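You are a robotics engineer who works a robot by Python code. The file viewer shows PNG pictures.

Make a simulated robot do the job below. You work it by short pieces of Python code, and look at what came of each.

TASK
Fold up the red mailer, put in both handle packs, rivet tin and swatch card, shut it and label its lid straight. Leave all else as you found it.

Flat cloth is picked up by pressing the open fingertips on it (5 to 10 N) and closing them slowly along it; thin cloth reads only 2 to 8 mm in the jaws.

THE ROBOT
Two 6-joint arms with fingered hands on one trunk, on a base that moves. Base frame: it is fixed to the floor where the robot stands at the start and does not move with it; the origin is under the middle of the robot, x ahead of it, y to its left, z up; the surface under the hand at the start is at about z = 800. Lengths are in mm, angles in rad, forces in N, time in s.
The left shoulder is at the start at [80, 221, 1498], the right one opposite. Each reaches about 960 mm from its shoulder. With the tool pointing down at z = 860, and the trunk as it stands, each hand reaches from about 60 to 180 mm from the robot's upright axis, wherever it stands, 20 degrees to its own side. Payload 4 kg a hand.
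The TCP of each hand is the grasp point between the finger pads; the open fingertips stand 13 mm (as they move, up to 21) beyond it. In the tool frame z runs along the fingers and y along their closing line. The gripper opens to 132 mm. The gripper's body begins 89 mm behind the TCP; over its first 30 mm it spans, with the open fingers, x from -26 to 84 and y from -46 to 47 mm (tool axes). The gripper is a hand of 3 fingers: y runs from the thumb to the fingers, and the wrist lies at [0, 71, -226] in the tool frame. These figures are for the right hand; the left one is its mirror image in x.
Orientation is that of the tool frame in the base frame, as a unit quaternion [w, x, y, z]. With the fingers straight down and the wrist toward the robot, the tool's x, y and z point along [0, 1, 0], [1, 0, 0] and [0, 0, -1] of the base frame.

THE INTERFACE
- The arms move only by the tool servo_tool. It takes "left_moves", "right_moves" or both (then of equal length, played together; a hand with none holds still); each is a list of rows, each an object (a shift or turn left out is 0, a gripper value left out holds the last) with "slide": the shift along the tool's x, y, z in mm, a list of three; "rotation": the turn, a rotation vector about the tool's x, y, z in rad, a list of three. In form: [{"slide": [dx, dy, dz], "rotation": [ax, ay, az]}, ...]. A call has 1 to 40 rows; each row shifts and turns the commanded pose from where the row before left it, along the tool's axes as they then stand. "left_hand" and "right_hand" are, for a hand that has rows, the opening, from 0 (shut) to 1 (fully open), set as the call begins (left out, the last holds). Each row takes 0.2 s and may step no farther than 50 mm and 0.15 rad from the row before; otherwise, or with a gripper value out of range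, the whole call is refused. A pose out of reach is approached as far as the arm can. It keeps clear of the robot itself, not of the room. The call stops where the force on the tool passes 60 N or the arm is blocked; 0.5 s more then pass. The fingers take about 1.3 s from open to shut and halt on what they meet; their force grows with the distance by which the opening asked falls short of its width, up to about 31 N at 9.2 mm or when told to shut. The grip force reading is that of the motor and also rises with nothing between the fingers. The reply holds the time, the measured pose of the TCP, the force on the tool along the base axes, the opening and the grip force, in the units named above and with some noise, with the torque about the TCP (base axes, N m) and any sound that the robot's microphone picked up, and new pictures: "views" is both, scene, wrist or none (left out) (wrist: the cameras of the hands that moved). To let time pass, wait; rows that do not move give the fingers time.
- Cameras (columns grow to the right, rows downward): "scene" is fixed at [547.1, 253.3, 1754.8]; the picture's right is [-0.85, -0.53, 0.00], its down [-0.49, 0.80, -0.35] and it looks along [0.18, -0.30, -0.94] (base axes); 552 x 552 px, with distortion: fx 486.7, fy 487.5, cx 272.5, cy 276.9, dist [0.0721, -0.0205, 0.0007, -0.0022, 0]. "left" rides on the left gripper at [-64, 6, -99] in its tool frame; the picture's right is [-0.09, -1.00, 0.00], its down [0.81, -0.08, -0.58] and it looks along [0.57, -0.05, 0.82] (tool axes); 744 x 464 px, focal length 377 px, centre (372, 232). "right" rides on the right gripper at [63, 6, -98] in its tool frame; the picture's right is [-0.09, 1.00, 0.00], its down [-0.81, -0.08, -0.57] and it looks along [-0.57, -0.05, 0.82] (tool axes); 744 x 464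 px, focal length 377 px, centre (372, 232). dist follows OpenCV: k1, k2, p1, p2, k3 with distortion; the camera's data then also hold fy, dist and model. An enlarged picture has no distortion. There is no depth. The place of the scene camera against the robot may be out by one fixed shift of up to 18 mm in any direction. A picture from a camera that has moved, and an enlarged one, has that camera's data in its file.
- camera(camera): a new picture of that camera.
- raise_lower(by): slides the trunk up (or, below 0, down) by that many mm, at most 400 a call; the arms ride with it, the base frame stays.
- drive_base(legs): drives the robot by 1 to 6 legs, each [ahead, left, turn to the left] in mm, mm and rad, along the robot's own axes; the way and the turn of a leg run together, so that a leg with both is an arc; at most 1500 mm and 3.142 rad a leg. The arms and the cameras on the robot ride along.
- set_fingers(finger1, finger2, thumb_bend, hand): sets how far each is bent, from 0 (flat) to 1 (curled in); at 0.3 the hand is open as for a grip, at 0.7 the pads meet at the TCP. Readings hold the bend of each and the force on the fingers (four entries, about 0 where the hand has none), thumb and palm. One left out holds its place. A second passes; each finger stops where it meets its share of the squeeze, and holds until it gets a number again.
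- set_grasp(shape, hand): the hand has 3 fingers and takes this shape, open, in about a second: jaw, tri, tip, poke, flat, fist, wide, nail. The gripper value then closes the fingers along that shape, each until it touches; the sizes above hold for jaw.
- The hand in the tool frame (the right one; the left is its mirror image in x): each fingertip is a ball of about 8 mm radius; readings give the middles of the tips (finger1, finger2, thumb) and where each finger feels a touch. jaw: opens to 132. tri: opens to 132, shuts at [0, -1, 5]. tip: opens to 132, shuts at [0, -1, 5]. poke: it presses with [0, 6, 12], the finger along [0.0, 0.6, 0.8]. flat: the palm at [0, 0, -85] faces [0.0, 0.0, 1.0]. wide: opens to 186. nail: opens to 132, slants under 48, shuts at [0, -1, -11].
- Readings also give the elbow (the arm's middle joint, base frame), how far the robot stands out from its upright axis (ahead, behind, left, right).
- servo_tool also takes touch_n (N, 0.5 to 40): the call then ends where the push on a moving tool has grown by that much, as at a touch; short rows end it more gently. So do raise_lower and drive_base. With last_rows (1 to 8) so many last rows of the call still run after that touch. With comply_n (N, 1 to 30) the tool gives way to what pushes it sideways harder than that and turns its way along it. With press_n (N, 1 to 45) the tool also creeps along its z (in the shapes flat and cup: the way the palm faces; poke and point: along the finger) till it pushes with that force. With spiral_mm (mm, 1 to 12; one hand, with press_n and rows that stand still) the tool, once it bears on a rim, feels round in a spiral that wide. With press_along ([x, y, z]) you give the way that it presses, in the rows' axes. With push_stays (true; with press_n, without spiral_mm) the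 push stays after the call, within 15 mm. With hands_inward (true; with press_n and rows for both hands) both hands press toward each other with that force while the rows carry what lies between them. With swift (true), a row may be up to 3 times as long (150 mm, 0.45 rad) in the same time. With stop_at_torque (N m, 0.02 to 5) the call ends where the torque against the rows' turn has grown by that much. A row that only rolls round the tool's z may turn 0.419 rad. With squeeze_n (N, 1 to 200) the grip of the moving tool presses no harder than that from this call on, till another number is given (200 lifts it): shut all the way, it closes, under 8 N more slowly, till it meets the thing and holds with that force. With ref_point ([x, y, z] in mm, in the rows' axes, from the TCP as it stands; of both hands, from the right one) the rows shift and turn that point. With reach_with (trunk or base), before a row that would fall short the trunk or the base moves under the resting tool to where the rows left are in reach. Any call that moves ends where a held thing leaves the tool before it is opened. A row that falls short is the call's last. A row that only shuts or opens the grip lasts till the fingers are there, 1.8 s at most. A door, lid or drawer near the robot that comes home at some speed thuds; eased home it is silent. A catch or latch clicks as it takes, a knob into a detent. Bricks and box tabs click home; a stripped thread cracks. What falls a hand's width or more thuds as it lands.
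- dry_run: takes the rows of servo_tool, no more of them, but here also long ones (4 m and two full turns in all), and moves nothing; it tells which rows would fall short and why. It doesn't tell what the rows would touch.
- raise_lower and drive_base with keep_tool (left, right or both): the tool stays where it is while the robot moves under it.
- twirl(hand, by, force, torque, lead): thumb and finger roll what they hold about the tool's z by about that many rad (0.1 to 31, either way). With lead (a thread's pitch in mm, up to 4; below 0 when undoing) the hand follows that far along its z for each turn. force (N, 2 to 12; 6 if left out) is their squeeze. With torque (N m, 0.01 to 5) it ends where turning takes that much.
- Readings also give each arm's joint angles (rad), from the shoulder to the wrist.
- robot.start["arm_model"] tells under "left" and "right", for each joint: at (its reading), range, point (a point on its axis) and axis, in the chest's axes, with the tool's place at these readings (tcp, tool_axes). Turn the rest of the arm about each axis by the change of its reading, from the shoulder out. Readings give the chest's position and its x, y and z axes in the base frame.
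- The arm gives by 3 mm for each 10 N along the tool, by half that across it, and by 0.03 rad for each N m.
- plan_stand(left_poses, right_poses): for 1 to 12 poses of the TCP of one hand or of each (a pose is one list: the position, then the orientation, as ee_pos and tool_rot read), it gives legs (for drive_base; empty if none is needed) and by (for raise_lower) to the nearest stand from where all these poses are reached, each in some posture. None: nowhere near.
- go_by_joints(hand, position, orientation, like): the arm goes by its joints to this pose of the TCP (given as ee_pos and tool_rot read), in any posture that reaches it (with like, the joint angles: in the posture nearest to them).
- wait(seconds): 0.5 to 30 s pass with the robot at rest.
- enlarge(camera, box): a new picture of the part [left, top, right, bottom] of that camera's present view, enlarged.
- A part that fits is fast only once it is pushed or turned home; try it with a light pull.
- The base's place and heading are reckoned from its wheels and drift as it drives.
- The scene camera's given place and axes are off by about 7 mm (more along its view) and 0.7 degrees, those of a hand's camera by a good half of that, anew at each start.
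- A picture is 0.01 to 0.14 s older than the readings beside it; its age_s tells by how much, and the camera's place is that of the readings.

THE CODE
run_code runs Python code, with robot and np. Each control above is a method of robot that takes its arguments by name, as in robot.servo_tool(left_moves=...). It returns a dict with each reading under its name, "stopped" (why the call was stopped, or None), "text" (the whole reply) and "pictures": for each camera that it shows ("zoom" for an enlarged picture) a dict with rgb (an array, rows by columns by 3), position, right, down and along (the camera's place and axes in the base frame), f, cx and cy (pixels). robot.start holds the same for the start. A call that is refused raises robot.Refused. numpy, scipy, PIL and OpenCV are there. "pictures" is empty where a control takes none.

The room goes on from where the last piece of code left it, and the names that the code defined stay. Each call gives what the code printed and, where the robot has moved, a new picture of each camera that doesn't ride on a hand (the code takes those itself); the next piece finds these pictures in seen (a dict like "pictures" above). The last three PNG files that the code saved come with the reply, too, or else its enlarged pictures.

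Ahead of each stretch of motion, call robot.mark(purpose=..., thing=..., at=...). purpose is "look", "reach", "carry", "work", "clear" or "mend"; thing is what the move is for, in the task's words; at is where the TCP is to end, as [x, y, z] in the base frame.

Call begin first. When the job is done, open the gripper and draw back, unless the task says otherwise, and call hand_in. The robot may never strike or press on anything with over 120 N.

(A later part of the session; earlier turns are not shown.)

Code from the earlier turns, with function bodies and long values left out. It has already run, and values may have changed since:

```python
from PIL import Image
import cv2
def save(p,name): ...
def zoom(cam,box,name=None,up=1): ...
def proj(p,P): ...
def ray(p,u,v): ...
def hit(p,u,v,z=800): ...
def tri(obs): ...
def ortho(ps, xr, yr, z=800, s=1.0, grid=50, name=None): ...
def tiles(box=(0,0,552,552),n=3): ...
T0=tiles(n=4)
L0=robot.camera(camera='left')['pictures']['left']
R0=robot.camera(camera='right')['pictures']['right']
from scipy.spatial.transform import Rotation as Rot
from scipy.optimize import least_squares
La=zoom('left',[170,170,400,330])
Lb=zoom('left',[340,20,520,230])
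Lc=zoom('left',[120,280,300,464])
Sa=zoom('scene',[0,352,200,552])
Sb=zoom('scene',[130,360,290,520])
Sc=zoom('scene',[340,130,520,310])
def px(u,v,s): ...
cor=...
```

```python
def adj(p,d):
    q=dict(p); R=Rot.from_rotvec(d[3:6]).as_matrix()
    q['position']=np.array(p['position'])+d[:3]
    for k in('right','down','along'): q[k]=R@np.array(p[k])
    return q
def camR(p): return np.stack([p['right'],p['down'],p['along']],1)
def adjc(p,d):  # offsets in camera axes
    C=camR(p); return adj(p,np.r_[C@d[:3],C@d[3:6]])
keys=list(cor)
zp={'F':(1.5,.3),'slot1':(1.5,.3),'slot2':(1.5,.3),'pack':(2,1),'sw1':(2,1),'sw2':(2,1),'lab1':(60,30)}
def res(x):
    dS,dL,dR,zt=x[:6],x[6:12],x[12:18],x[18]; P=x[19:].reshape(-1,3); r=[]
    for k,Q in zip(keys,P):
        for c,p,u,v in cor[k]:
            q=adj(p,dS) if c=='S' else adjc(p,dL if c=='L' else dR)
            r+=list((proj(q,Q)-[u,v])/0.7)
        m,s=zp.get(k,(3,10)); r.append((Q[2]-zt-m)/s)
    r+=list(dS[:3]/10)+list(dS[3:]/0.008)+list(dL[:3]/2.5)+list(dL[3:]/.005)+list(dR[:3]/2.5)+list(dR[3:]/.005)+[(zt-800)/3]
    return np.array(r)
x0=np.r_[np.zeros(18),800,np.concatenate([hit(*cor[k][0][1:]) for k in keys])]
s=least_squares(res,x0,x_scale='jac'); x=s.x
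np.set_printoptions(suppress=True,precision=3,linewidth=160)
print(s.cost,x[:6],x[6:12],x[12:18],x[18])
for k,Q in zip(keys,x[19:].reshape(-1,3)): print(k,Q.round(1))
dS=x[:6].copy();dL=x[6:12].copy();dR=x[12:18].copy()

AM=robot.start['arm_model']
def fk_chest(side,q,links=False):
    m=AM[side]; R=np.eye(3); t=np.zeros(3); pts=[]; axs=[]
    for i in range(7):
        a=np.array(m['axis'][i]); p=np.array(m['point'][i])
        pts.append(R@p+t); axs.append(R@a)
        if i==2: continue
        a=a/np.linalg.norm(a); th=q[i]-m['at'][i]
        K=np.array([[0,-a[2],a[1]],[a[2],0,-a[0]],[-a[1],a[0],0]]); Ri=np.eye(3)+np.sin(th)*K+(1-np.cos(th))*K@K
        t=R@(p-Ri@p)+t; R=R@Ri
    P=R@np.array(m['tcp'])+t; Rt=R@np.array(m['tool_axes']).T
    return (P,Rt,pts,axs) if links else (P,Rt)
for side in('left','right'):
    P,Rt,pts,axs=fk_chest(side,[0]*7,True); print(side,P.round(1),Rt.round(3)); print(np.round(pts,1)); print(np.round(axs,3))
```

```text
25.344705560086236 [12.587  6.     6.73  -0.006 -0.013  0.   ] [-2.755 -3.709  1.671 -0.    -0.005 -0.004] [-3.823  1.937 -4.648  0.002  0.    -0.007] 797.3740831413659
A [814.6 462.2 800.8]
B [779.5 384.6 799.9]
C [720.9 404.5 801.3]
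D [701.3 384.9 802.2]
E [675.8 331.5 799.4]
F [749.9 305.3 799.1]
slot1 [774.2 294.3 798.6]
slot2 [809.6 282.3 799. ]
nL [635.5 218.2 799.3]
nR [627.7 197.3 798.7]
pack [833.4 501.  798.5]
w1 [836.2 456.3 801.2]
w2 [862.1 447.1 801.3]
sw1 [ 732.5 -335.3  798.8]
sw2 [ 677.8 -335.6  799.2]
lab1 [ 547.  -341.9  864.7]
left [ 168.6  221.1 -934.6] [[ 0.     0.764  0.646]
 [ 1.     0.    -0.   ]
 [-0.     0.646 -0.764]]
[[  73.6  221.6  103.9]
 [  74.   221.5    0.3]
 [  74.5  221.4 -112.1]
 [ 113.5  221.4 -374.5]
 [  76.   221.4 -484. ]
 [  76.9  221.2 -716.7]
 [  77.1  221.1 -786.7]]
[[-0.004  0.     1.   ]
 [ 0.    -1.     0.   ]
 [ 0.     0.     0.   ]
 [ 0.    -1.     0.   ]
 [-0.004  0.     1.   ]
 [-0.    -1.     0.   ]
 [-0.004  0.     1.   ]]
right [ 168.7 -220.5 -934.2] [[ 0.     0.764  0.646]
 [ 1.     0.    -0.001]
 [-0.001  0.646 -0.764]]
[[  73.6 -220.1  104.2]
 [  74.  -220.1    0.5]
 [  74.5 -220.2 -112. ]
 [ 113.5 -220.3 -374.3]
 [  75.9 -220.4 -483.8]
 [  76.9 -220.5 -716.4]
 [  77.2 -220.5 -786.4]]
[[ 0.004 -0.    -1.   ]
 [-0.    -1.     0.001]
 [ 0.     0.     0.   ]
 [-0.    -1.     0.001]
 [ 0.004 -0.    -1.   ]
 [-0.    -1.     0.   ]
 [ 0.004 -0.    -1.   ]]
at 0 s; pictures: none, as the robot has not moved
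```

```python
ZT=797.5
def ortho2(ps,F,ar,br,z,s=1.0,grid=50,name=None,alpha=0.2):
    # F=(x0,y0,th): frame; picture up=+a, left=+b
    as_=ar[1]-np.arange(int((ar[1]-ar[0])*s))/s; bs=br[1]-np.arange(int((br[1]-br[0])*s))/s
    A,B=np.meshgrid(as_,bs,indexing='ij'); c,sn=np.cos(F[2]),np.sin(F[2])
    P=np.stack([F[0]+c*A-sn*B,F[1]+sn*A+c*B,np.full_like(A,z)],-1)
    out=np.zeros(A.shape+(3,),np.uint8)
    for p in ps:
        uv=proj(p,P).astype(np.float32); h,w=p['rgb'].shape[:2]
        m=(uv[...,0]>=0)&(uv[...,0]<=w-1)&(uv[...,1]>=0)&(uv[...,1]<=h-1)
        im=cv2.remap(p['rgb'],uv[...,0],uv[...,1],cv2.INTER_CUBIC); out[m]=im[m]
    if grid:
        o2=out.copy(); ga=range(int(np.ceil(ar[0]/grid))*grid,int(ar[1])+1,grid); gb=range(int(np.ceil(br[0]/grid))*grid,int(br[1])+1,grid)
        for x in ga: r=int(round((ar[1]-x)*s)); cv2.line(o2,(0,r),(out.shape[1],r),(0,255,255),1)
        for y in gb: c=int(round((br[1]-y)*s)); cv2.line(o2,(c,0),(c,out.shape[0]),(0,255,255),1)
        out=cv2.addWeighted(out,1-alpha,o2,alpha,0)
        for x in ga: r=int(round((ar[1]-x)*s)); cv2.putText(out,str(x),(2,r-2),0,0.38,(255,255,0),1)
        for y in gb: c=int(round((br[1]-y)*s)); cv2.putText(out,str(y),(c+2,12),0,0.38,(255,255,0),1)
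    if name: Image.fromarray(out).save(name)
    return out
Sd=zoom('scene',[30,170,230,370]); Se=zoom('scene',[210,220,360,370])
pts={'FLtip':(Sa,417,624,1.6),'BLtip':(Sa,209,287,1.6),'FRtip':(Se,854,450,1.7),'BRtip':(Se,535,96,1.7),
'FLsp':(Sa,604,497,1.6),'BLsp':(Sa,375,148,1.6),'FRsp':(Se,674,622,1.7),'BRsp':(Se,332,223,1.7),
'FLbase':(Sa,769,362,1.6),'BLbase':(Sa,541,31,1.6),'BRbase':(Se,140,367,1.7),'FRbase':(Se,486,768,1.7),
'FLtop':(Sb,421,636,1.7),'BLtop':(Sd,341,731,1.7),'BRtop':(Sd,831,383,1.7),'lidFL':(Sd,153,428,1.7),'lidFR':(Sd,600,130,1.7),
'lfL1':(Sd,48,572,1.7),'lfL2':(Sd,122,685,1.7),'lfL0':(Sd,163,443,1.7),'lfLh':(Sd,352,714,1.7),'lfR1':(Sd,763,94,1.7),'lfR0':(Sd,611,138,1.7),'lfRh':(Sd,815,388,1.7),'tuckL0':(Sd,161,421,1.7),'tuckR0':(Sd,591,133,1.7),'tuckM':(Sd,300,163,1.7),
'earC':(Sb,163,770,1.7),'earD':(Sb,253,748,1.7),'earB':(Sb,63,618,1.7),'slotA':(Sb,234,360,1.7),'slotB':(Sb,181,260,1.7),'slotC':(Sb,75,127,1.7),'slotD':(Sb,23,33,1.7),'edge1':(Sb,362,937,1.7),'edge2':(Sb,930,447,1.7),
'tab1':(Sa,385,585,1.6),'sp1':(Sa,597,490,1.6),'packA':(Sa,319,686,1.6),'packB':(Sa,112,394,1.6),'pack2':(Sa,30,167,1.6)}
W={k:hit(adj(v[0],dS),*px(v[1],v[2],v[3]),z=ZT+1.5) for k,v in pts.items()}
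c=np.mean([W[k] for k in('FLtip','BLtip','FRtip','BRtip','FLsp','BLsp','FRsp','BRsp')],0)
d=W['FLtip']+W['BLtip']-W['FRtip']-W['BRtip']; th=np.arctan2(d[1],d[0])-np.pi/2
F0=(c[0],c[1],th); print(F0,np.degrees(th))
def toF(F,P):
    c,s=np.cos(F[2]),np.sin(F[2]); d=np.array(P[:2])-F[:2]; return np.array([c*d[0]+s*d[1],-s*d[0]+c*d[1],P[2]-ZT])
for k in W: print(k,toF(F0,W[k])[:2].round(1))
ortho2([adj(t,dS) for t in T0],F0,(-260,500),(-780,640),ZT+1.5,s=0.9,name='a.png')
Sf=zoom('scene',[285,60,385,160])
src=np.float32([px(279,610,1.6),px(618,432,1.6),px(659,674,1.6),px(334,848,1.6)])
H=cv2.getPerspectiveTransform(src,np.float32([[50,50],[50+262*3,50],[50+262*3,50+184*3],[50,50+184*3]]))
Image.fromarray(cv2.warpPerspective(Sf['rgb'],H,(900,660),flags=cv2.INTER_CUBIC)).save('b.png')
print((cv2.perspectiveTransform(np.float32([[px(437,577,1.6),px(530,528,1.6),px(559,679,1.6),px(468,729,1.6)]]),H)[0]-50)/3-[131,92])
```

```text
(np.float64(792.8060346883898), np.float64(150.07981815885375), np.float64(-0.3414261254429616)) -19.562276003385914
FLtip [-84.  301.8]
BLtip [ 84.4 302.1]
FRtip [ -83.7 -301.7]
BRtip [  84.1 -302.4]
FLsp [-90.8 216.6]
BLsp [ 90.7 216.7]
FRsp [ -91.4 -216. ]
BRsp [  90.7 -217.1]
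FLbase [-89.5 133.6]
BLbase [ 89.  132.7]
BRbase [  89.7 -133.6]
FRbase [ -90.5 -137.2]
FLtop [-171.   131.7]
BLtop [171.  131.4]
BRtop [ 171.3 -131.5]
lidFL [347.6 123.1]
lidFR [ 348.8 -123.2]
lfL1 [315.9 194.9]
lfL2 [249.  195.4]
lfL0 [338.2 123.3]
lfLh [174.5 123.7]
lfR1 [ 315.8 -195.7]
lfR0 [ 341.8 -124.8]
lfRh [ 173.9 -124.3]
tuckL0 [348.4 118.5]
tuckR0 [ 350.1 -118.9]
tuckM [424.1  -1.3]
earC [-152.7  216.1]
earD [-164.8  190.9]
earB [-96.7 216.2]
slotA [-65.8 130.3]
slotB [-29.  126.1]
slotC [ 28.9 129.4]
slotD [ 66.2 125.8]
edge1 [-228.7  195. ]
edge2 [-226.8  -27.8]
tab1 [-63.4 304.3]
sp1 [-86.8 217.4]
packA [-79.1 344.3]
packB [ 71.7 355.3]
pack2 [177.5 337.8]
[[-16.838 -58.483]
 [ 55.744 -58.475]
 [ 56.346  57.169]
 [-16.797  58.2  ]]
at 0 s; pictures: a.png, b.png
```

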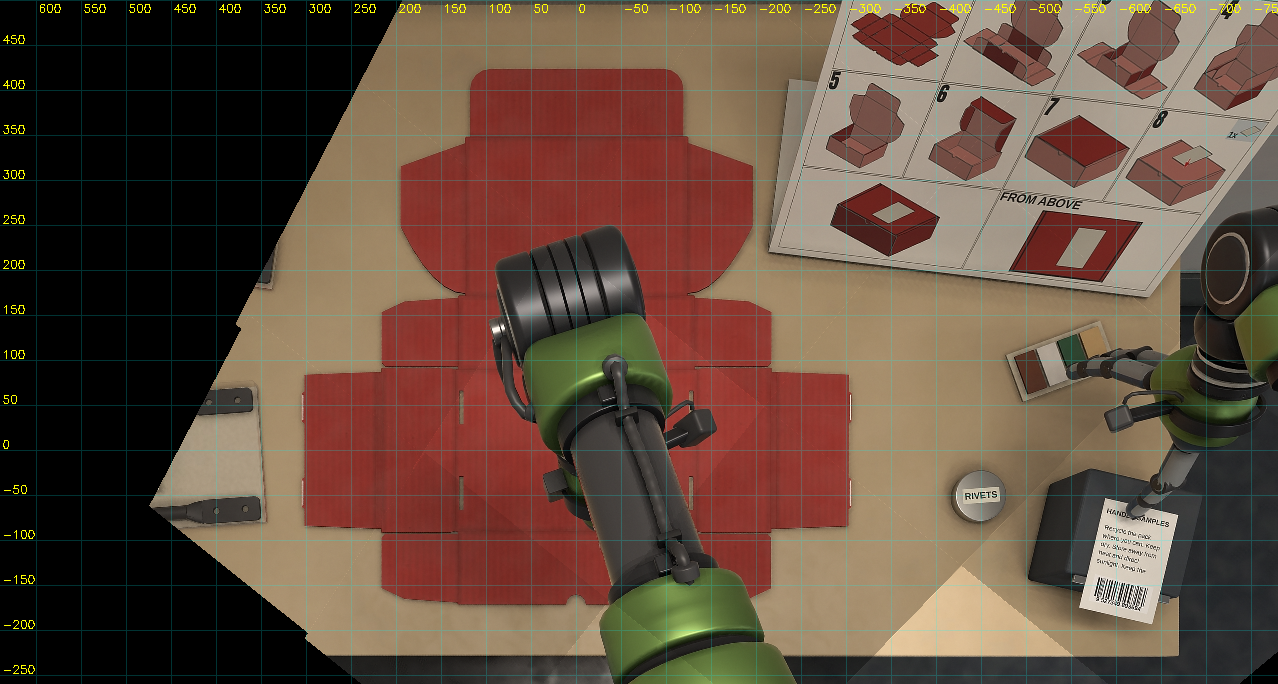

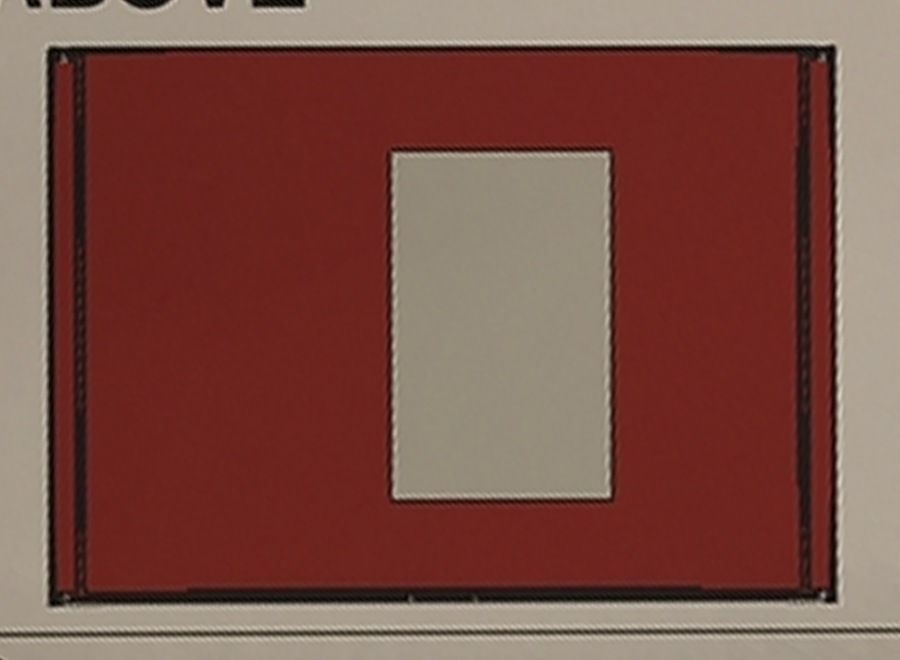

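```python
def unit(v): v=np.array(v,float); return v/np.linalg.norm(v)
def ori(z,y):
    z=unit(z); y=np.array(y,float); y=unit(y-z*(y@z)); return np.stack([np.cross(y,z),y,z],1)
def rotv(axis,deg): return Rot.from_rotvec(unit(axis)*np.radians(deg)).as_matrix()
def logR(R): return Rot.from_matrix(R).as_rotvec()
IDX=[0,1,3,4,5,6]
def ik(side,P,R,q0,it=40):
    q=np.array(q0,float); lo,hi=np.array(AM[side]['range']).T
    for _ in range(it):
        p,Rt,pts,axs=fk_chest(side,q,True)
        e=np.r_[(P-p)/300,logR(R@Rt.T)]
        if np.linalg.norm(e)<5e-4: break
        J=np.stack([np.r_[np.cross(axs[i],p-pts[i])/300,axs[i]] for i in IDX],1)
        dq=J.T@np.linalg.solve(J@J.T+1e-4*np.eye(6),e); m=np.abs(dq).max()
        if m>0.4: dq*=0.4/m
        q[IDX]+=dq; q=np.clip(q,lo,hi)
    p,Rt=fk_chest(side,q)
    return q,np.linalg.norm(P-p)+300*np.linalg.norm(logR(R@Rt.T))
def margin(side,q):
    lo,hi=np.array(AM[side]['range']).T; return np.minimum(q-lo,hi-q)[IDX].min()
def ik_all(side,P,R):
    out=[]
    for q5,q6,q7 in[(0,-1.2,0),(1.5,-1.2,0),(-1.5,-1.2,0),(0,-1.2,2),(0,-1.2,-2),(0,1,0),(2,1,0),(-2,1,0)]:
        q,e=ik(side,P,R,[0,0.6,0,0.9,q5,q6,q7])
        if e<2 and not any(np.abs(q-o).max()<0.1 for o in out): out.append(q)
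    return out
A_=np.array([1.,0,0]);B_=np.array([0,1.,0]);U_=np.array([0,0,1.])
def tz(d,deg): return -U_*np.cos(np.radians(deg))+unit(d)*np.sin(np.radians(deg))
tests={'Lhold0':('left',(100,50,13),ori(-U_,B_)),'Lhold':('left',(0,50,13),ori(-U_,B_)),'LholdT':('left',(0,50,13),ori(tz(A_,25),B_)),
'Rfront0':('right',(-175,-100,-10),ori(tz(A_,20),A_)),'Rfront1':('right',(-65,-100,65),ori(tz(A_,20),A_)),
'Rlid0':('right',(265,-195,5),ori(tz(B_,15),B_)),'Rlid1':('right',(265,-185,25),ori(tz(B_,60),B_)),'Rlid2':('right',(30,-175,165),ori(B_,-A_-.3*U_)),
'Rear':('right',(160,-165,5),ori(-U_,-A_+.5*B_)),'Rear2':('right',(160,-165,5),ori(-U_,A_)),
'Rside0':('right',(0,-305,5),ori(tz(B_,15),-B_)),'Rside1':('right',(0,-135,155),ori(tz(B_,20),-B_)),'Rside2':('right',(0,-115,30),ori(tz(-B_,25),-B_)),
'Rside0t':('right',(0,-305,5),ori(tz(B_,15),B_)),'Rtuck':('right',(110,-50,320),ori(tz(A_,50),A_))}
for dist,zc in[(498,1500),(498,1400),(498,1300),(470,1400),(470,1300),(470,1200)]:
    print(dist,zc,{k:[round(margin(s_,q),2) for q in ik_all(s_,np.array(P)+[dist-7,0,ZT-zc+7],R)] for k,(s_,P,R) in tests.items()})
```

```text
498 1500 {'Lhold0': [np.float64(0.69), np.float64(0.47)], 'Lhold': [np.float64(0.71), np.float64(0.43)], 'LholdT': [np.float64(1.07), np.float64(0.44)], 'Rfront0': [np.float64(0.31)], 'Rfront1': [np.float64(0.05)], 'Rlid0': [], 'Rlid1': [], 'Rlid2': [np.float64(0.54), np.float64(0.54)], 'Rear': [np.float64(0.68), np.float64(0.34)], 'Rear2': [], 'Rside0': [np.float64(0.27), np.float64(0.27)], 'Rside1': [np.float64(0.24), np.float64(0.24)], 'Rside2': [np.float64(0.61)], 'Rside0t': [np.float64(0.65), np.float64(0.16)], 'Rtuck': []}
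498 1400 {'Lhold0': [np.float64(0.54), np.float64(0.41)], 'Lhold': [np.float64(0.48), np.float64(0.4)], 'LholdT': [np.float64(0.77), np.float64(0.33)], 'Rfront0': [np.float64(0.03)], 'Rfront1': [], 'Rlid0': [], 'Rlid1': [], 'Rlid2': [np.float64(0.27), np.float64(0.64)], 'Rear': [np.float64(0.62), np.float64(0.18)], 'Rear2': [], 'Rside0': [np.float64(0.05), np.float64(0.05)], 'Rside1': [np.float64(0.11), np.float64(0.11)], 'Rside2': [np.float64(0.32)], 'Rside0t': [np.float64(0.37), np.float64(0.15)], 'Rtuck': []}
498 1300 {'Lhold0': [np.float64(0.32), np.float64(0.32)], 'Lhold': [np.float64(0.26), np.float64(0.26)], 'LholdT': [np.float64(0.51), np.float64(0.27)], 'Rfront0': [], 'Rfront1': [], 'Rlid0': [], 'Rlid1': [], 'Rlid2': [np.float64(0.69)], 'Rear': [np.float64(0.49), np.float64(0.13)], 'Rear2': [], 'Rside0': [], 'Rside1': [np.float64(0.0), np.float64(0.0)], 'Rside2': [np.float64(0.05)], 'Rside0t': [np.float64(0.12), np.float64(0.12)], 'Rtuck': []}
470 1400 {'Lhold0': [np.float64(0.51), np.float64(0.4)], 'Lhold': [np.float64(0.48), np.float64(0.39)], 'LholdT': [np.float64(0.7), np.float64(0.32)], 'Rfront0': [np.float64(0.05)], 'Rfront1': [], 'Rlid0': [], 'Rlid1': [], 'Rlid2': [np.float64(0.24), np.float64(0.61)], 'Rear': [np.float64(0.61), np.float64(0.17)], 'Rear2': [np.float64(0.14)], 'Rside0': [np.float64(0.02), np.float64(0.01)], 'Rside1': [np.float64(0.09), np.float64(0.09)], 'Rside2': [np.float64(0.31)], 'Rside0t': [np.float64(0.37), np.float64(0.15)], 'Rtuck': []}
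470 1300 {'Lhold0': [np.float64(0.3), np.float64(0.3)], 'Lhold': [np.float64(0.25), np.float64(0.25)], 'LholdT': [np.float64(0.44), np.float64(0.26)], 'Rfront0': [], 'Rfront1': [], 'Rlid0': [np.float64(0.44), np.float64(0.16)], 'Rlid1': [], 'Rlid2': [np.float64(0.66)], 'Rear': [np.float64(0.48), np.float64(0.13)], 'Rear2': [], 'Rside0': [], 'Rside1': [], 'Rside2': [np.float64(0.03)], 'Rside0t': [np.float64(0.11), np.float64(0.11)], 'Rtuck': []}
470 1200 {'Lhold0': [np.float64(0.1), np.float64(0.1)], 'Lhold': [np.float64(0.04), np.float64(0.04)], 'LholdT': [np.float64(0.25), np.float64(0.25)], 'Rfront0': [], 'Rfront1': [], 'Rlid0': [np.float64(0.18), np.float64(0.17)], 'Rlid1': [np.float64(0.27), np.float64(0.07)], 'Rlid2': [np.float64(0.07), np.float64(0.62)], 'Rear': [np.float64(0.38), np.float64(0.11)], 'Rear2': [], 'Rside0': [], 'Rside1': [], 'Rside2': [], 'Rside0t': [], 'Rtuck': []}
at 0 s; pictures: none, as the robot has not moved
```

```python
zoom('right',[540,120,720,260],'a.png',1.3)
zoom('right',[80,190,260,330],'b.png',1.3)
zoom('scene',[375,140,465,210],'c.png',1.7)
```

```text
at 0 s; pictures: a.png, b.png, c.png
```

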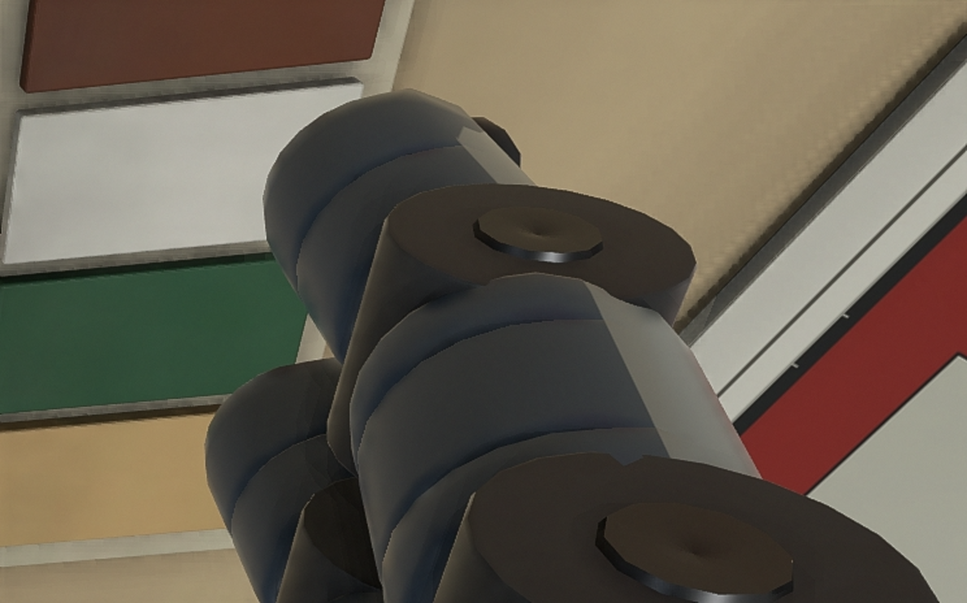

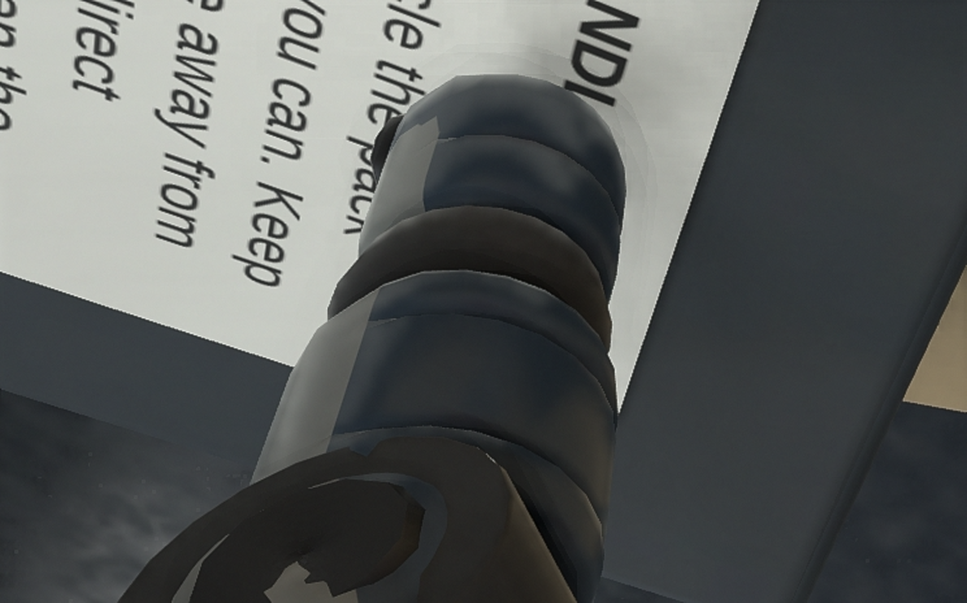

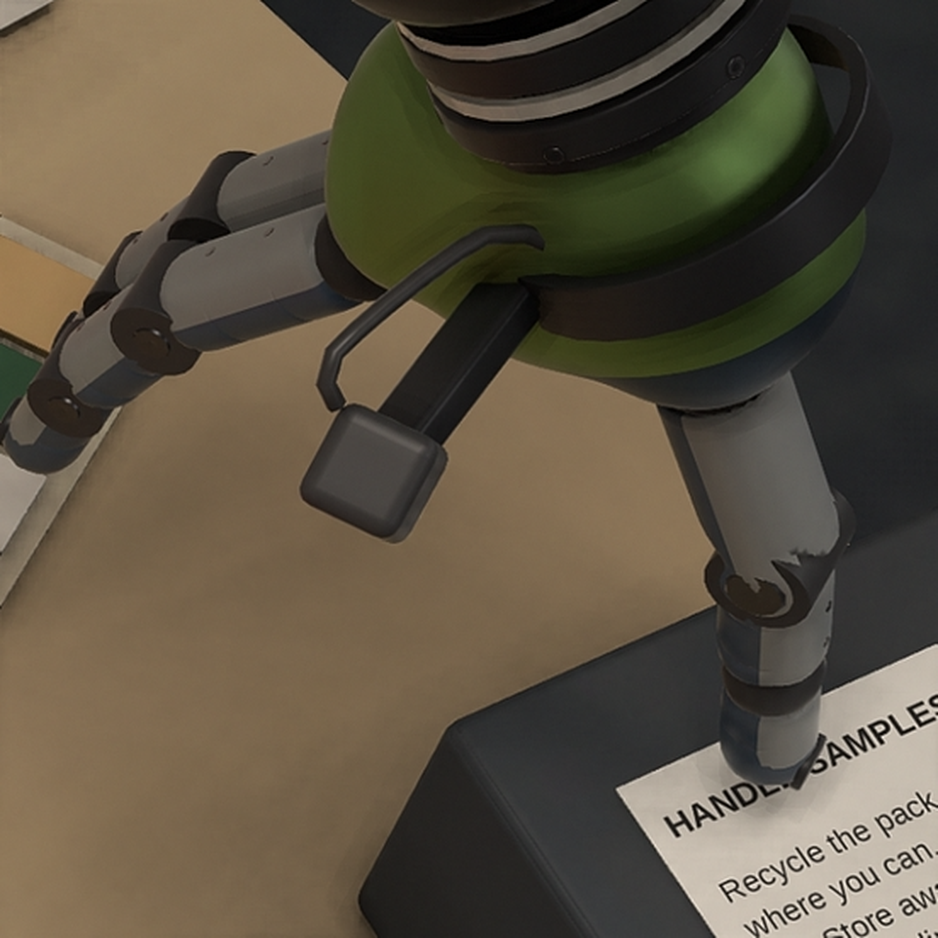

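```python
for n,(u,v,zs) in {'cart castor':(685,262,[0,60]),'cart corner':(688,243,[100]),'cart':(742,255,[100]),'line1':(645,230,[0]),'line2':(742,128,[0]),'wall':(402,262,[0]),'wall2':(585,322,[0]),'basefront':(583,10,[100,200,300]),'baseside':(700,76,[100,200,300]),'estop':(645,12,[200,300])}.items():
    print(n,[hit(L0,u,v,z).round(0) for z in zs])
zoom('left',[540,0,744,130],'a.png',1.3)
zoom('left',[620,200,744,400],'b.png',1.0)
```

```text
cart castor [array([-619.,  939.,    0.]), array([-549.,  896.,   60.])]
cart corner [array([-465.,  785.,  100.])]
cart [array([-686.,  818.,  100.])]
line1 [array([-384.,  807.,    0.])]
line2 [array([-488.,  412.,    0.])]
wall [array([ 485., 1039.,    0.])]
wall2 [array([-372., 1308.,    0.])]
basefront [array([184., 150., 100.]), array([233., 146., 200.]), array([283., 142., 300.])]
baseside [array([-182.,  265.,  100.]), array([-97., 250., 200.]), array([-12., 235., 300.])]
estop [array([ 99., 137., 200.]), array([163., 134., 300.])]
at 0 s; pictures: a.png, b.png
```

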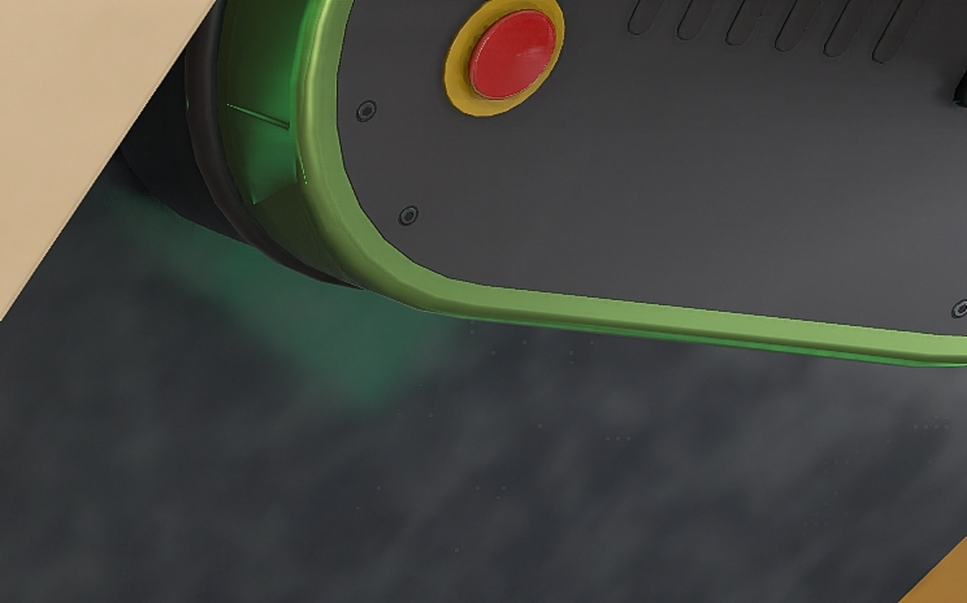

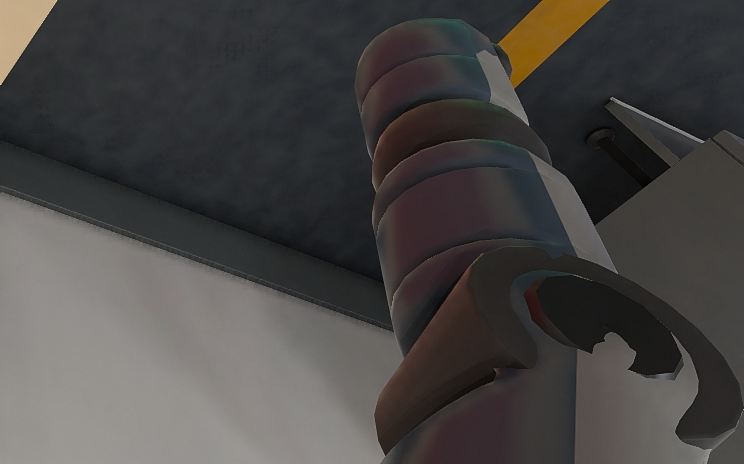

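```python
ST=dict(robot.start)
def upd(r):
    for k,v in r.items():
        if k not in('pictures',): ST[k]=v
    return r
def Rz(t): c,s=np.cos(t),np.sin(t); return np.array([[c,-s,0],[s,c,0],[0,0,1.]])
def toW(F,P): return Rz(F[2])@np.array(P,float)+[F[0],F[1],ZT]
def leg_to(x,y,h):
    x0,y0,h0=ST['robot x, y, heading']; d=h-h0
    v=Rz(-(h0+d/2))@np.array([x-x0,y-y0,0]); k=1 if abs(d)<1e-6 else (d/2)/np.sin(d/2)
    return [float(v[0]*k),float(v[1]*k),float(d)]
g=toW(F0,(-588,0,0)); leg=leg_to(g[0],g[1],F0[2]); print(g,leg)
robot.mark(purpose='reach',thing='red mailer',at=[float(v) for v in toW(F0,(100,175,234))])
r=upd(robot.drive_base(legs=[leg])); print(r['text'])
L1=robot.camera(camera='left')['pictures']['left'];R1=robot.camera(camera='right')['pictures']['right']
save(L1,'a.png');save(R1,'b.png')
```

```text
[238.747 346.961 797.5  ] [177.47504145620434, 386.9487375308025, -0.3404261254429616]
time_s: 2.8
left_ee_pos: [944.9, 271.1, 1032.9]
left_tool_rot: [-0.004, 0.819, 0.574, -0.001]
left_ft_force: [0.0, 0.5, 0.5]
left_torque: [0.01, -0.02, 0.0]
left_grip_width: 131.7
left_grip_force: 0.1
left_shape: jaw
left_bend: [0.3, 0.3, 0.3]
left_finger forces: [0.0, 0.1, 0.0, 0.0, 0.0, 0.1]
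left_fingertips: [[-11.5, 74.2, 4.3], [11.9, 73.9, 6.0], [-0.6, -75.1, 4.5]]
left_joint angles: [-0.066, 1.222, 0.0, 0.024, 0.045, -1.944, 0.068]
left_elbow: [722.5, 374.3, 1406.5]
right_ee_pos: [689.9, -185.0, 902.3]
right_tool_rot: [-0.002, 0.818, 0.575, 0.001]
right_ft_force: [-0.7, 0.0, 0.2]
right_torque: [0.03, -0.02, -0.01]
right_grip_width: 132.1
right_grip_force: 0.1
right_shape: jaw
right_bend: [0.3, 0.3, 0.3]
right_finger forces: [0.0, 0.1, 0.1, 0.1, 0.0, 0.0]
right_fingertips: [[12.7, 73.6, 4.5], [-12.4, 73.5, 4.7], [-0.7, -74.9, 5.1]]
right_joint angles: [0.204, 0.735, 0.0, 0.607, -0.143, -2.025, -0.22]
right_elbow: [474.3, -37.1, 1247.3]
trunk travel left (down, up): [-751.0, 89.0]
robot x, y, heading: [240.7, 341.8, -0.347]
stands out: [816.0, 290.0, 294.0, 391.0]
chest position: [241.9, 338.3, 1497.9]
chest axes: [[0.9402, -0.3407, -0.0031], [0.3408, 0.9402, 0.0021], [0.0022, -0.003, 1.0]]
at 3 s; pictures: scene, a.png, b.png
```

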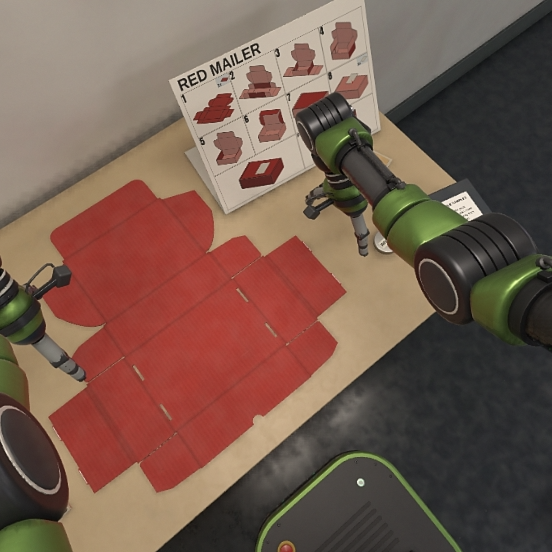

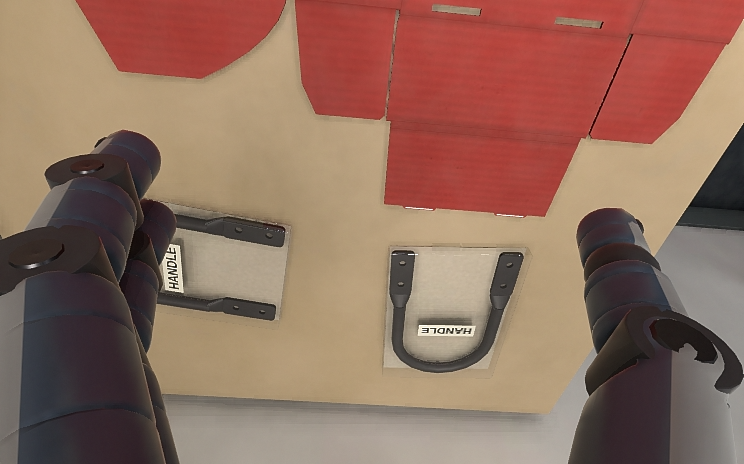

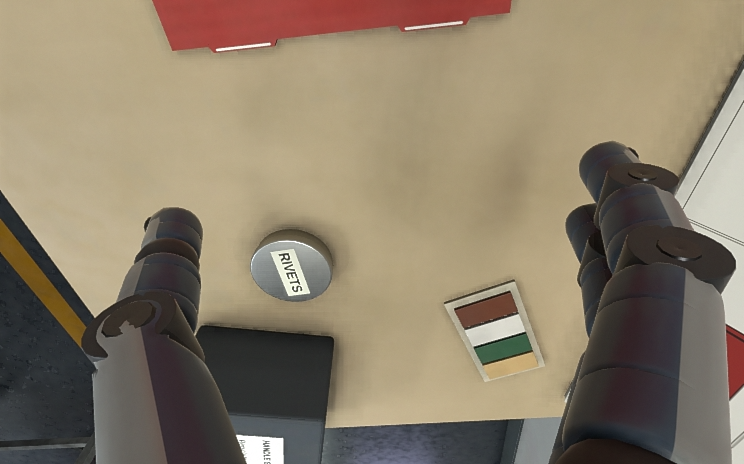

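```python
T1=tiles(n=4)
L1a=zoom('left',[270,0,744,240]); L1b=zoom('left',[140,190,560,400]); R1a=zoom('right',[140,0,530,200]); R1b=zoom('right',[180,210,570,464])
ortho2([adjc(p,dL) for p in(L1,L1a,L1b)],F0,(-250,480),(100,760),ZT+1.5,s=1.3,name='a.png')
ortho2([adjc(p,dR) for p in(R1,R1a,R1b)],F0,(-200,200),(-680,-260),ZT+1.5,s=2,name='b.png')
ortho2([adj(t,dS) for t in T1],F0,(-260,500),(-700,500),ZT+1.5,s=1,name='c.png')
```

```text
at 3 s; pictures: a.png, b.png, c.png
```

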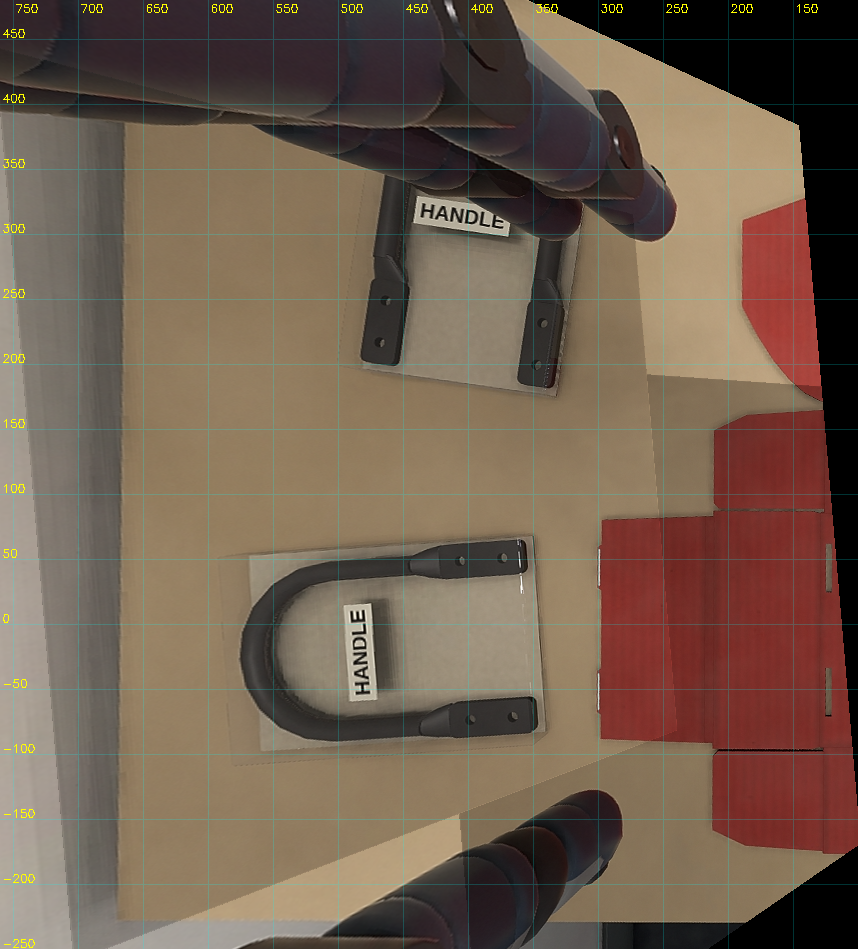

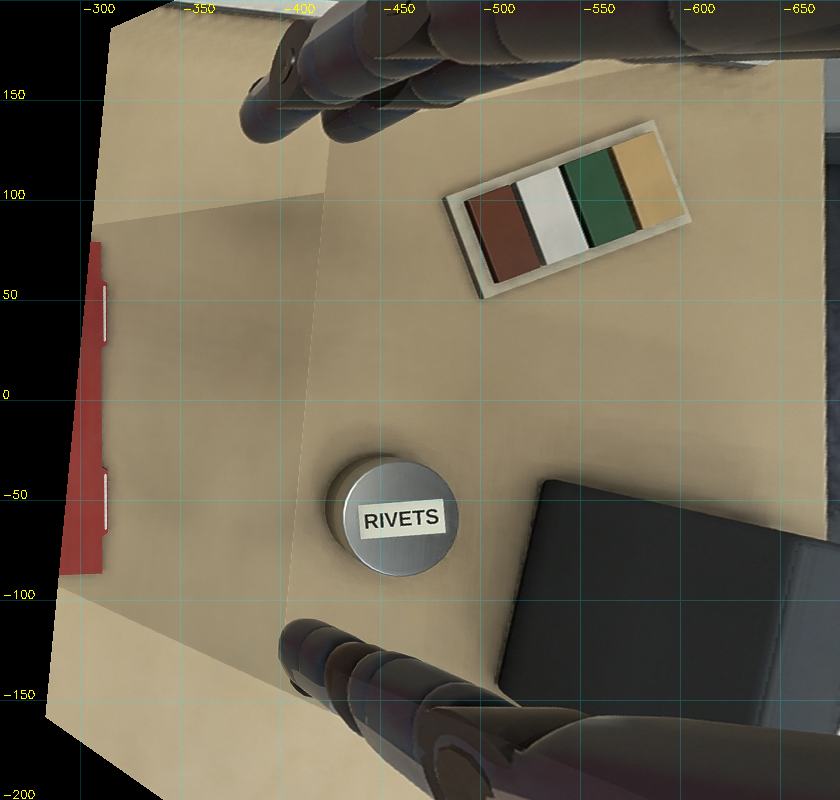

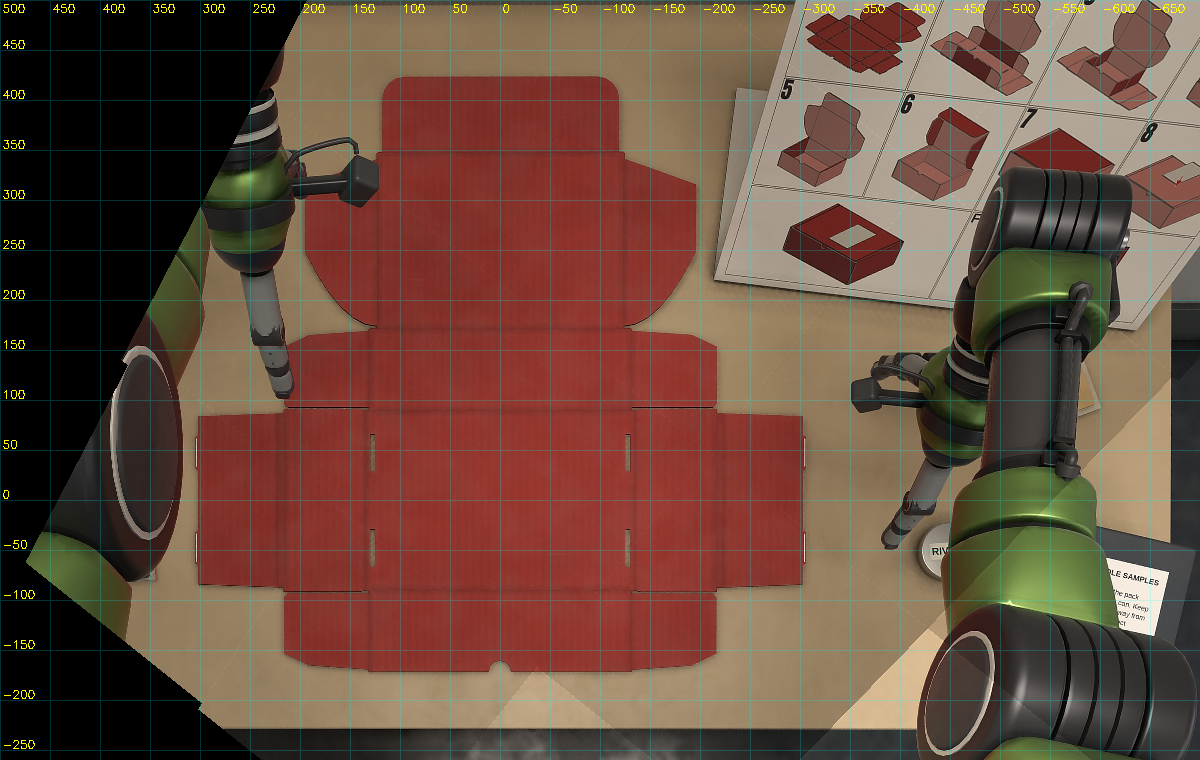

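```python
from scipy.interpolate import PchipInterpolator
from scipy.spatial.transform import Slerp
sh=Rz(F0[2])@np.array([-4.3,-5.5,0]); FT=(F0[0]+sh[0],F0[1]+sh[1],F0[2]); dS[:3]+=sh
def q2R(q): return Rot.from_quat([q[1],q[2],q[3],q[0]]).as_matrix()
def R2q(R): q=Rot.from_matrix(R).as_quat(); return [float(q[3]),float(q[0]),float(q[1]),float(q[2])]
def W_(P): return toW(FT,P)
def T_(P): return Rz(-FT[2])@(np.array(P,float)-[FT[0],FT[1],ZT])
def cur(side): return T_(ST[side+'_ee_pos']),Rz(-FT[2])@q2R(ST[side+'_tool_rot'])
def tips(side):
    P,R=cur(side); return np.array([P+R@np.array(t) for t in ST[side+'_fingertips']])
def to_chest(P,R,dz=0,db=(0,0)):
    C=np.array(ST['chest axes']).T; o=np.array(ST['chest position'])+[0,0,dz]+Rz(FT[2])@np.array([db[0],db[1],0])
    return C.T@(W_(P)-o),C.T@Rz(FT[2])@R
def from_chest(p,dz=0): return T_(np.array(ST['chest axes']).T@p+ST['chest position'])+[0,0,dz]
def dense(start,wps,step,astep,n=200,ref=None):
    ref=np.zeros(3) if ref is None else np.array(ref,float)
    ps=[start]+list(wps); P=np.array([np.array(p[0],float)+p[1]@ref for p in ps]); Rs=Rot.from_matrix([p[1] for p in ps])
    d=[max(np.linalg.norm(P[i+1]-P[i])/step,(Rs[i].inv()*Rs[i+1]).magnitude()/astep,1e-3) for i in range(len(ps)-1)]
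    t=np.r_[0,np.cumsum(d)]; tt=np.linspace(0,t[-1],n); tt[-1]=t[-1]
    PP=PchipInterpolator(t,P)(tt); RR=Slerp(t,Rs)(tt); PP=PP-RR.apply(ref)
    c=np.r_[0,np.cumsum(np.maximum(np.maximum(np.linalg.norm(np.diff(PP,axis=0),axis=1)/step,(RR[:-1].inv()*RR[1:]).magnitude()/astep),1e-7))]
    return c,PP,RR
def sample(D,N,ease):
    c,PP,RR=D; w=np.ones(N)
    if ease and N>=4: w[0]=0.55; w[-1]=0.45
    s=np.minimum(np.cumsum(w)/w.sum()*c[-1],c[-1])
    return [(np.array([np.interp(x,c,PP[:,k]) for k in range(3)]),Slerp(c,RR)(x).as_matrix()) for x in s]
def rows_of(start,poses):
    rows=[];P,R=start
    for Q,S in poses:
        rows.append({'slide':[round(float(v),3) for v in R.T@(Q-P)],'rotation':[round(float(v),5) for v in logR(R.T@S)]}); P,R=Q,S
    return rows
def check(side,poses,q0=None,dz=0,db=(0,0),verbose=True):
    q=np.array(ST[side+'_joint angles'] if q0 is None else q0); worst=0;mm=9;jump=0;qs=[]
    for P,R in poses:
        qn,e=ik(side,*to_chest(P,R,dz,db),q); jump=max(jump,np.abs(qn-q).max()); q=qn; worst=max(worst,e); mm=min(mm,margin(side,q)); qs.append(q)
    if verbose: print(f' {side}: n={len(poses)} ik err {worst:.1f} margin {mm:.2f} jump {jump:.2f} q_end {q.round(2)}')
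    return worst,mm,qs
CMD={}
def start_of(side): return CMD.get(side) or cur(side)
def plan(left=None,right=None,step=45,astep=0.14,ease=True,ref=None,starts=None):
    D={};S={}
    for s,w in(('left',left),('right',right)):
        if w: S[s]=(starts or {}).get(s) or start_of(s); D[s]=dense(S[s],w,step,astep,ref=(ref.get(s) if isinstance(ref,dict) else ref))
    c=max(d[0][-1] for d in D.values()); N=max(1,int(np.ceil(c-1e-6)))
    if ease and N>=3: N+=1
    return {s:(S[s],sample(D[s],N,ease)) for s in D}
def show(sides=('left','right')):
    for s in sides:
        P,R=cur(s); f=Rz(-FT[2])@np.array(ST[s+'_ft_force'])
        print(f"{s}: P{P.round(1)} z{R[:,2].round(2)} y{R[:,1].round(2)} F{f.round(1)} w{ST[s+'_grip_width']} gf{ST[s+'_grip_force']} ff{ST[s+'_finger forces']} tips{tips(s).round(1).tolist()}")
def extra(r):
    ls=[l for l in r['text'].split('\n') if not l.startswith(('left_','right_','time_s','trunk travel','robot x','stands out','chest ')) or 'touch' in l]
    if r.get('stopped') or ls: print(' >>',r.get('stopped'),ls)
LOG=[]
def go(left=None,right=None,mark=None,step=45,astep=0.14,ease=True,ref=None,hold=0,pre=0,dry=False,force=False,quiet=False,**kw):
    pl=plan(left,right,step,astep,ease,ref); args={}; bad=False
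    for s,(st,poses) in pl.items():
        w,mm,qs=check(s,poses,verbose=dry or not quiet); bad|=w>6
        args[s+'_moves']=[{}]*0+[{'slide':[0,0,0]}]*pre+rows_of(st,poses)+[{'slide':[0,0,0]}]*hold
    if dry or (bad and not force):
        print('DRY' if dry else 'NOT MOVED', robot.dry_run(**args)['text'][:900]); 
        if not dry: raise RuntimeError('unreachable')
        return pl
    if mark:
        s=mark[2] if len(mark)>2 else list(pl)[-1]
        robot.mark(purpose=mark[0],thing=mark[1],at=[round(float(v),1) for v in W_(pl[s][1][-1][0])])
    r=upd(robot.servo_tool(**args,**kw)); LOG.append(r['text'])
    for s in pl:
        tgt=pl[s][1][-1]; P,R=cur(s)
        if r['stopped'] or any(k in kw for k in('press_n','comply_n','reach_with')): CMD.pop(s,None)
        else: CMD[s]=tgt
        if not quiet: print(f'  {s} err',(P-tgt[0]).round(1),np.degrees(logR(R@tgt[1].T)).round(1))
    extra(r)
    if not quiet: show(list(pl))
    return r
def cam(side,name=None):
    p=robot.camera(camera=side)['pictures'][side]
    if name: save(p,name)
    return adjc(p,dL if side=='left' else dR)
show()
RLh=ori(-U_,B_); RRf=ori(tz(A_,35),A_)
POKE=np.array([0,1.2,5.6])
go(left=[((20,70,90),RLh),((0,50,27),RLh)],right=[((-150,-220,95),ori(tz(A_,22),A_)),((-300,-110,70),RRf)],dry=True)
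```

```text
left: P[107.1 170.5 235.4] z[-0.01  0.   -1.  ] y[ 1.   -0.01 -0.01] F[-0.2  0.5  0.5] w131.7 gf0.1 ff[0.0, 0.1, 0.0, 0.0, 0.0, 0.1] tips[[181.2, 158.5, 230.5], [181.0, 181.9, 228.9], [32.0, 170.4, 231.5]]
right: P[  19.5 -344.7  104.8] z[-0.  0. -1.] y[ 1. -0. -0.] F[-0.7 -0.2  0.2] w132.1 gf0.1 ff[0.0, 0.1, 0.1, 0.1, 0.0, 0.0] tips[[93.2, -332.3, 100.2], [93.0, -357.4, 99.9], [-55.4, -345.1, 99.9]]
 left: n=14 ik err 1195.7 margin 0.00 jump 3.28 q_end [-0.13  0.99  0.    0.16  0.91 -1.18 -3.  ]
 right: n=14 ik err 87.9 margin 0.00 jump 0.29 q_end [-0.7  -0.55  0.    2.04  0.06 -1.56  0.69]
DRY left hand would fall short: row 2, 3, 4, 5, 6, 7, 8, 9, 10, 11, 12 (row 2: joint 3 at its end (1 is at the shoulder); short by 5.0 mm and 0.07 rad; another posture of the arm reaches the last pose; with reach_with the robot looks for a place from which the rows are in reach)
right hand would fall short: row 1, 2, 3, 4, 5, 6, 7, 8, 9, 10, 11, 12, 13, 14 (row 1: joint 5 at its end (1 is at the shoulder); short by 16.0 mm and 0.035 rad; another posture of the arm reaches the last pose; with reach_with the robot looks for a place from which the rows are in reach)
left fingertips at the last pose, as now bent (base frame): [[837.0, 263.0, 820.0], [814.0, 271.0, 820.0], [776.0, 126.0, 822.0]]
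right fingertips at the last pose, as now bent (base frame): [[530.0, 135.0, 907.0], [522.0, 112.0, 907.0], [410.0, 164.0, 822.0]]
at 3 s; pictures: scene
```

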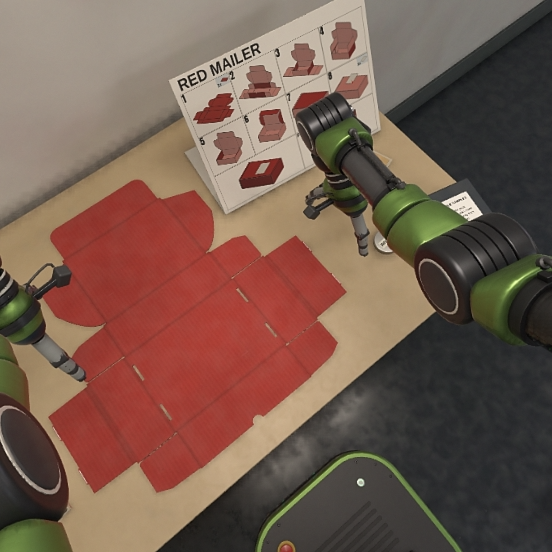

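```python
def from_chest_pose(p,R):
    C=np.array(ST['chest axes']).T; return from_chest(p),Rz(-FT[2])@C@R
def best_q(side,P,R,qref=None,dz=0,db=(0,0)):
    qref=np.array(ST[side+'_joint angles'] if qref is None else qref)
    sols=ik_all(side,*to_chest(np.array(P,float),R,dz,db))
    if not sols: return None
    return min(sols,key=lambda q:np.abs(q-qref).sum())
def jpath(side,P,R,n=6,q0=None,start=None):
    q0=np.array(ST[side+'_joint angles'] if q0 is None else q0); q1=best_q(side,P,R,q0)
    S0=start or start_of(side); e0=S0[0]-from_chest_pose(*fk_chest(side,q0))[0]
    out=[]
    for t in np.linspace(0,1,n+1)[1:-1]:
        p,r_=from_chest_pose(*fk_chest(side,q0+(q1-q0)*t)); out.append((p+e0*(1-t),r_))
    return out+[(np.array(P,float),R)]
for s in('left','right'): print(s,from_chest_pose(*fk_chest(s,ST[s+'_joint angles']))[0]-cur(s)[0])
wl=jpath('left',(0,50,60),RLh)+[((0,50,28),RLh)]; wr=jpath('right',(-300,-110,70),RRf)
for w in wl+wr: print(np.round(w[0]),w[1][:,2].round(2))
go(left=wl,right=wr,dry=True);
```

```text
left [-4.472  1.572  2.882]
right [-3.835 -1.709  2.793]
[119. 155. 190.] [ 0.1   0.06 -0.99]
[118. 138. 151.] [ 0.16  0.11 -0.98]
[104. 120. 117.] [ 0.17  0.14 -0.98]
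[ 78. 100.  90.] [ 0.14  0.14 -0.98]
[43. 77. 71.] [ 0.08  0.09 -0.99]
[ 0. 50. 60.] [-0. -0. -1.]
[ 0 50 28] [-0. -0. -1.]
[  -1. -269.   54.] [ 0.11 -0.07 -0.99]
[ -42. -203.   20.] [ 0.23 -0.1  -0.97]
[-101. -153.    5.] [ 0.34 -0.11 -0.93]
[-168. -121.    8.] [ 0.44 -0.09 -0.9 ]
[-236. -107.   30.] [ 0.52 -0.05 -0.86]
[-300. -110.   70.] [ 0.57  0.   -0.82]
 left: n=14 ik err 1286.9 margin 0.00 jump 3.53 q_end [-0.12  1.14  0.    0.03  1.01 -1.08 -3.  ]
 right: n=14 ik err 0.1 margin 0.03 jump 0.13 q_end [-0.7  -0.55  0.    2.04  0.06 -1.56  0.69]
DRY every row is in reach
left fingertips at the last pose, as now bent (base frame): [[837.0, 263.0, 821.0], [814.0, 271.0, 821.0], [776.0, 127.0, 823.0]]
right fingertips at the last pose, as now bent (base frame): [[530.0, 135.0, 907.0], [522.0, 112.0, 907.0], [411.0, 165.0, 822.0]]
at 3 s; pictures: scene
```

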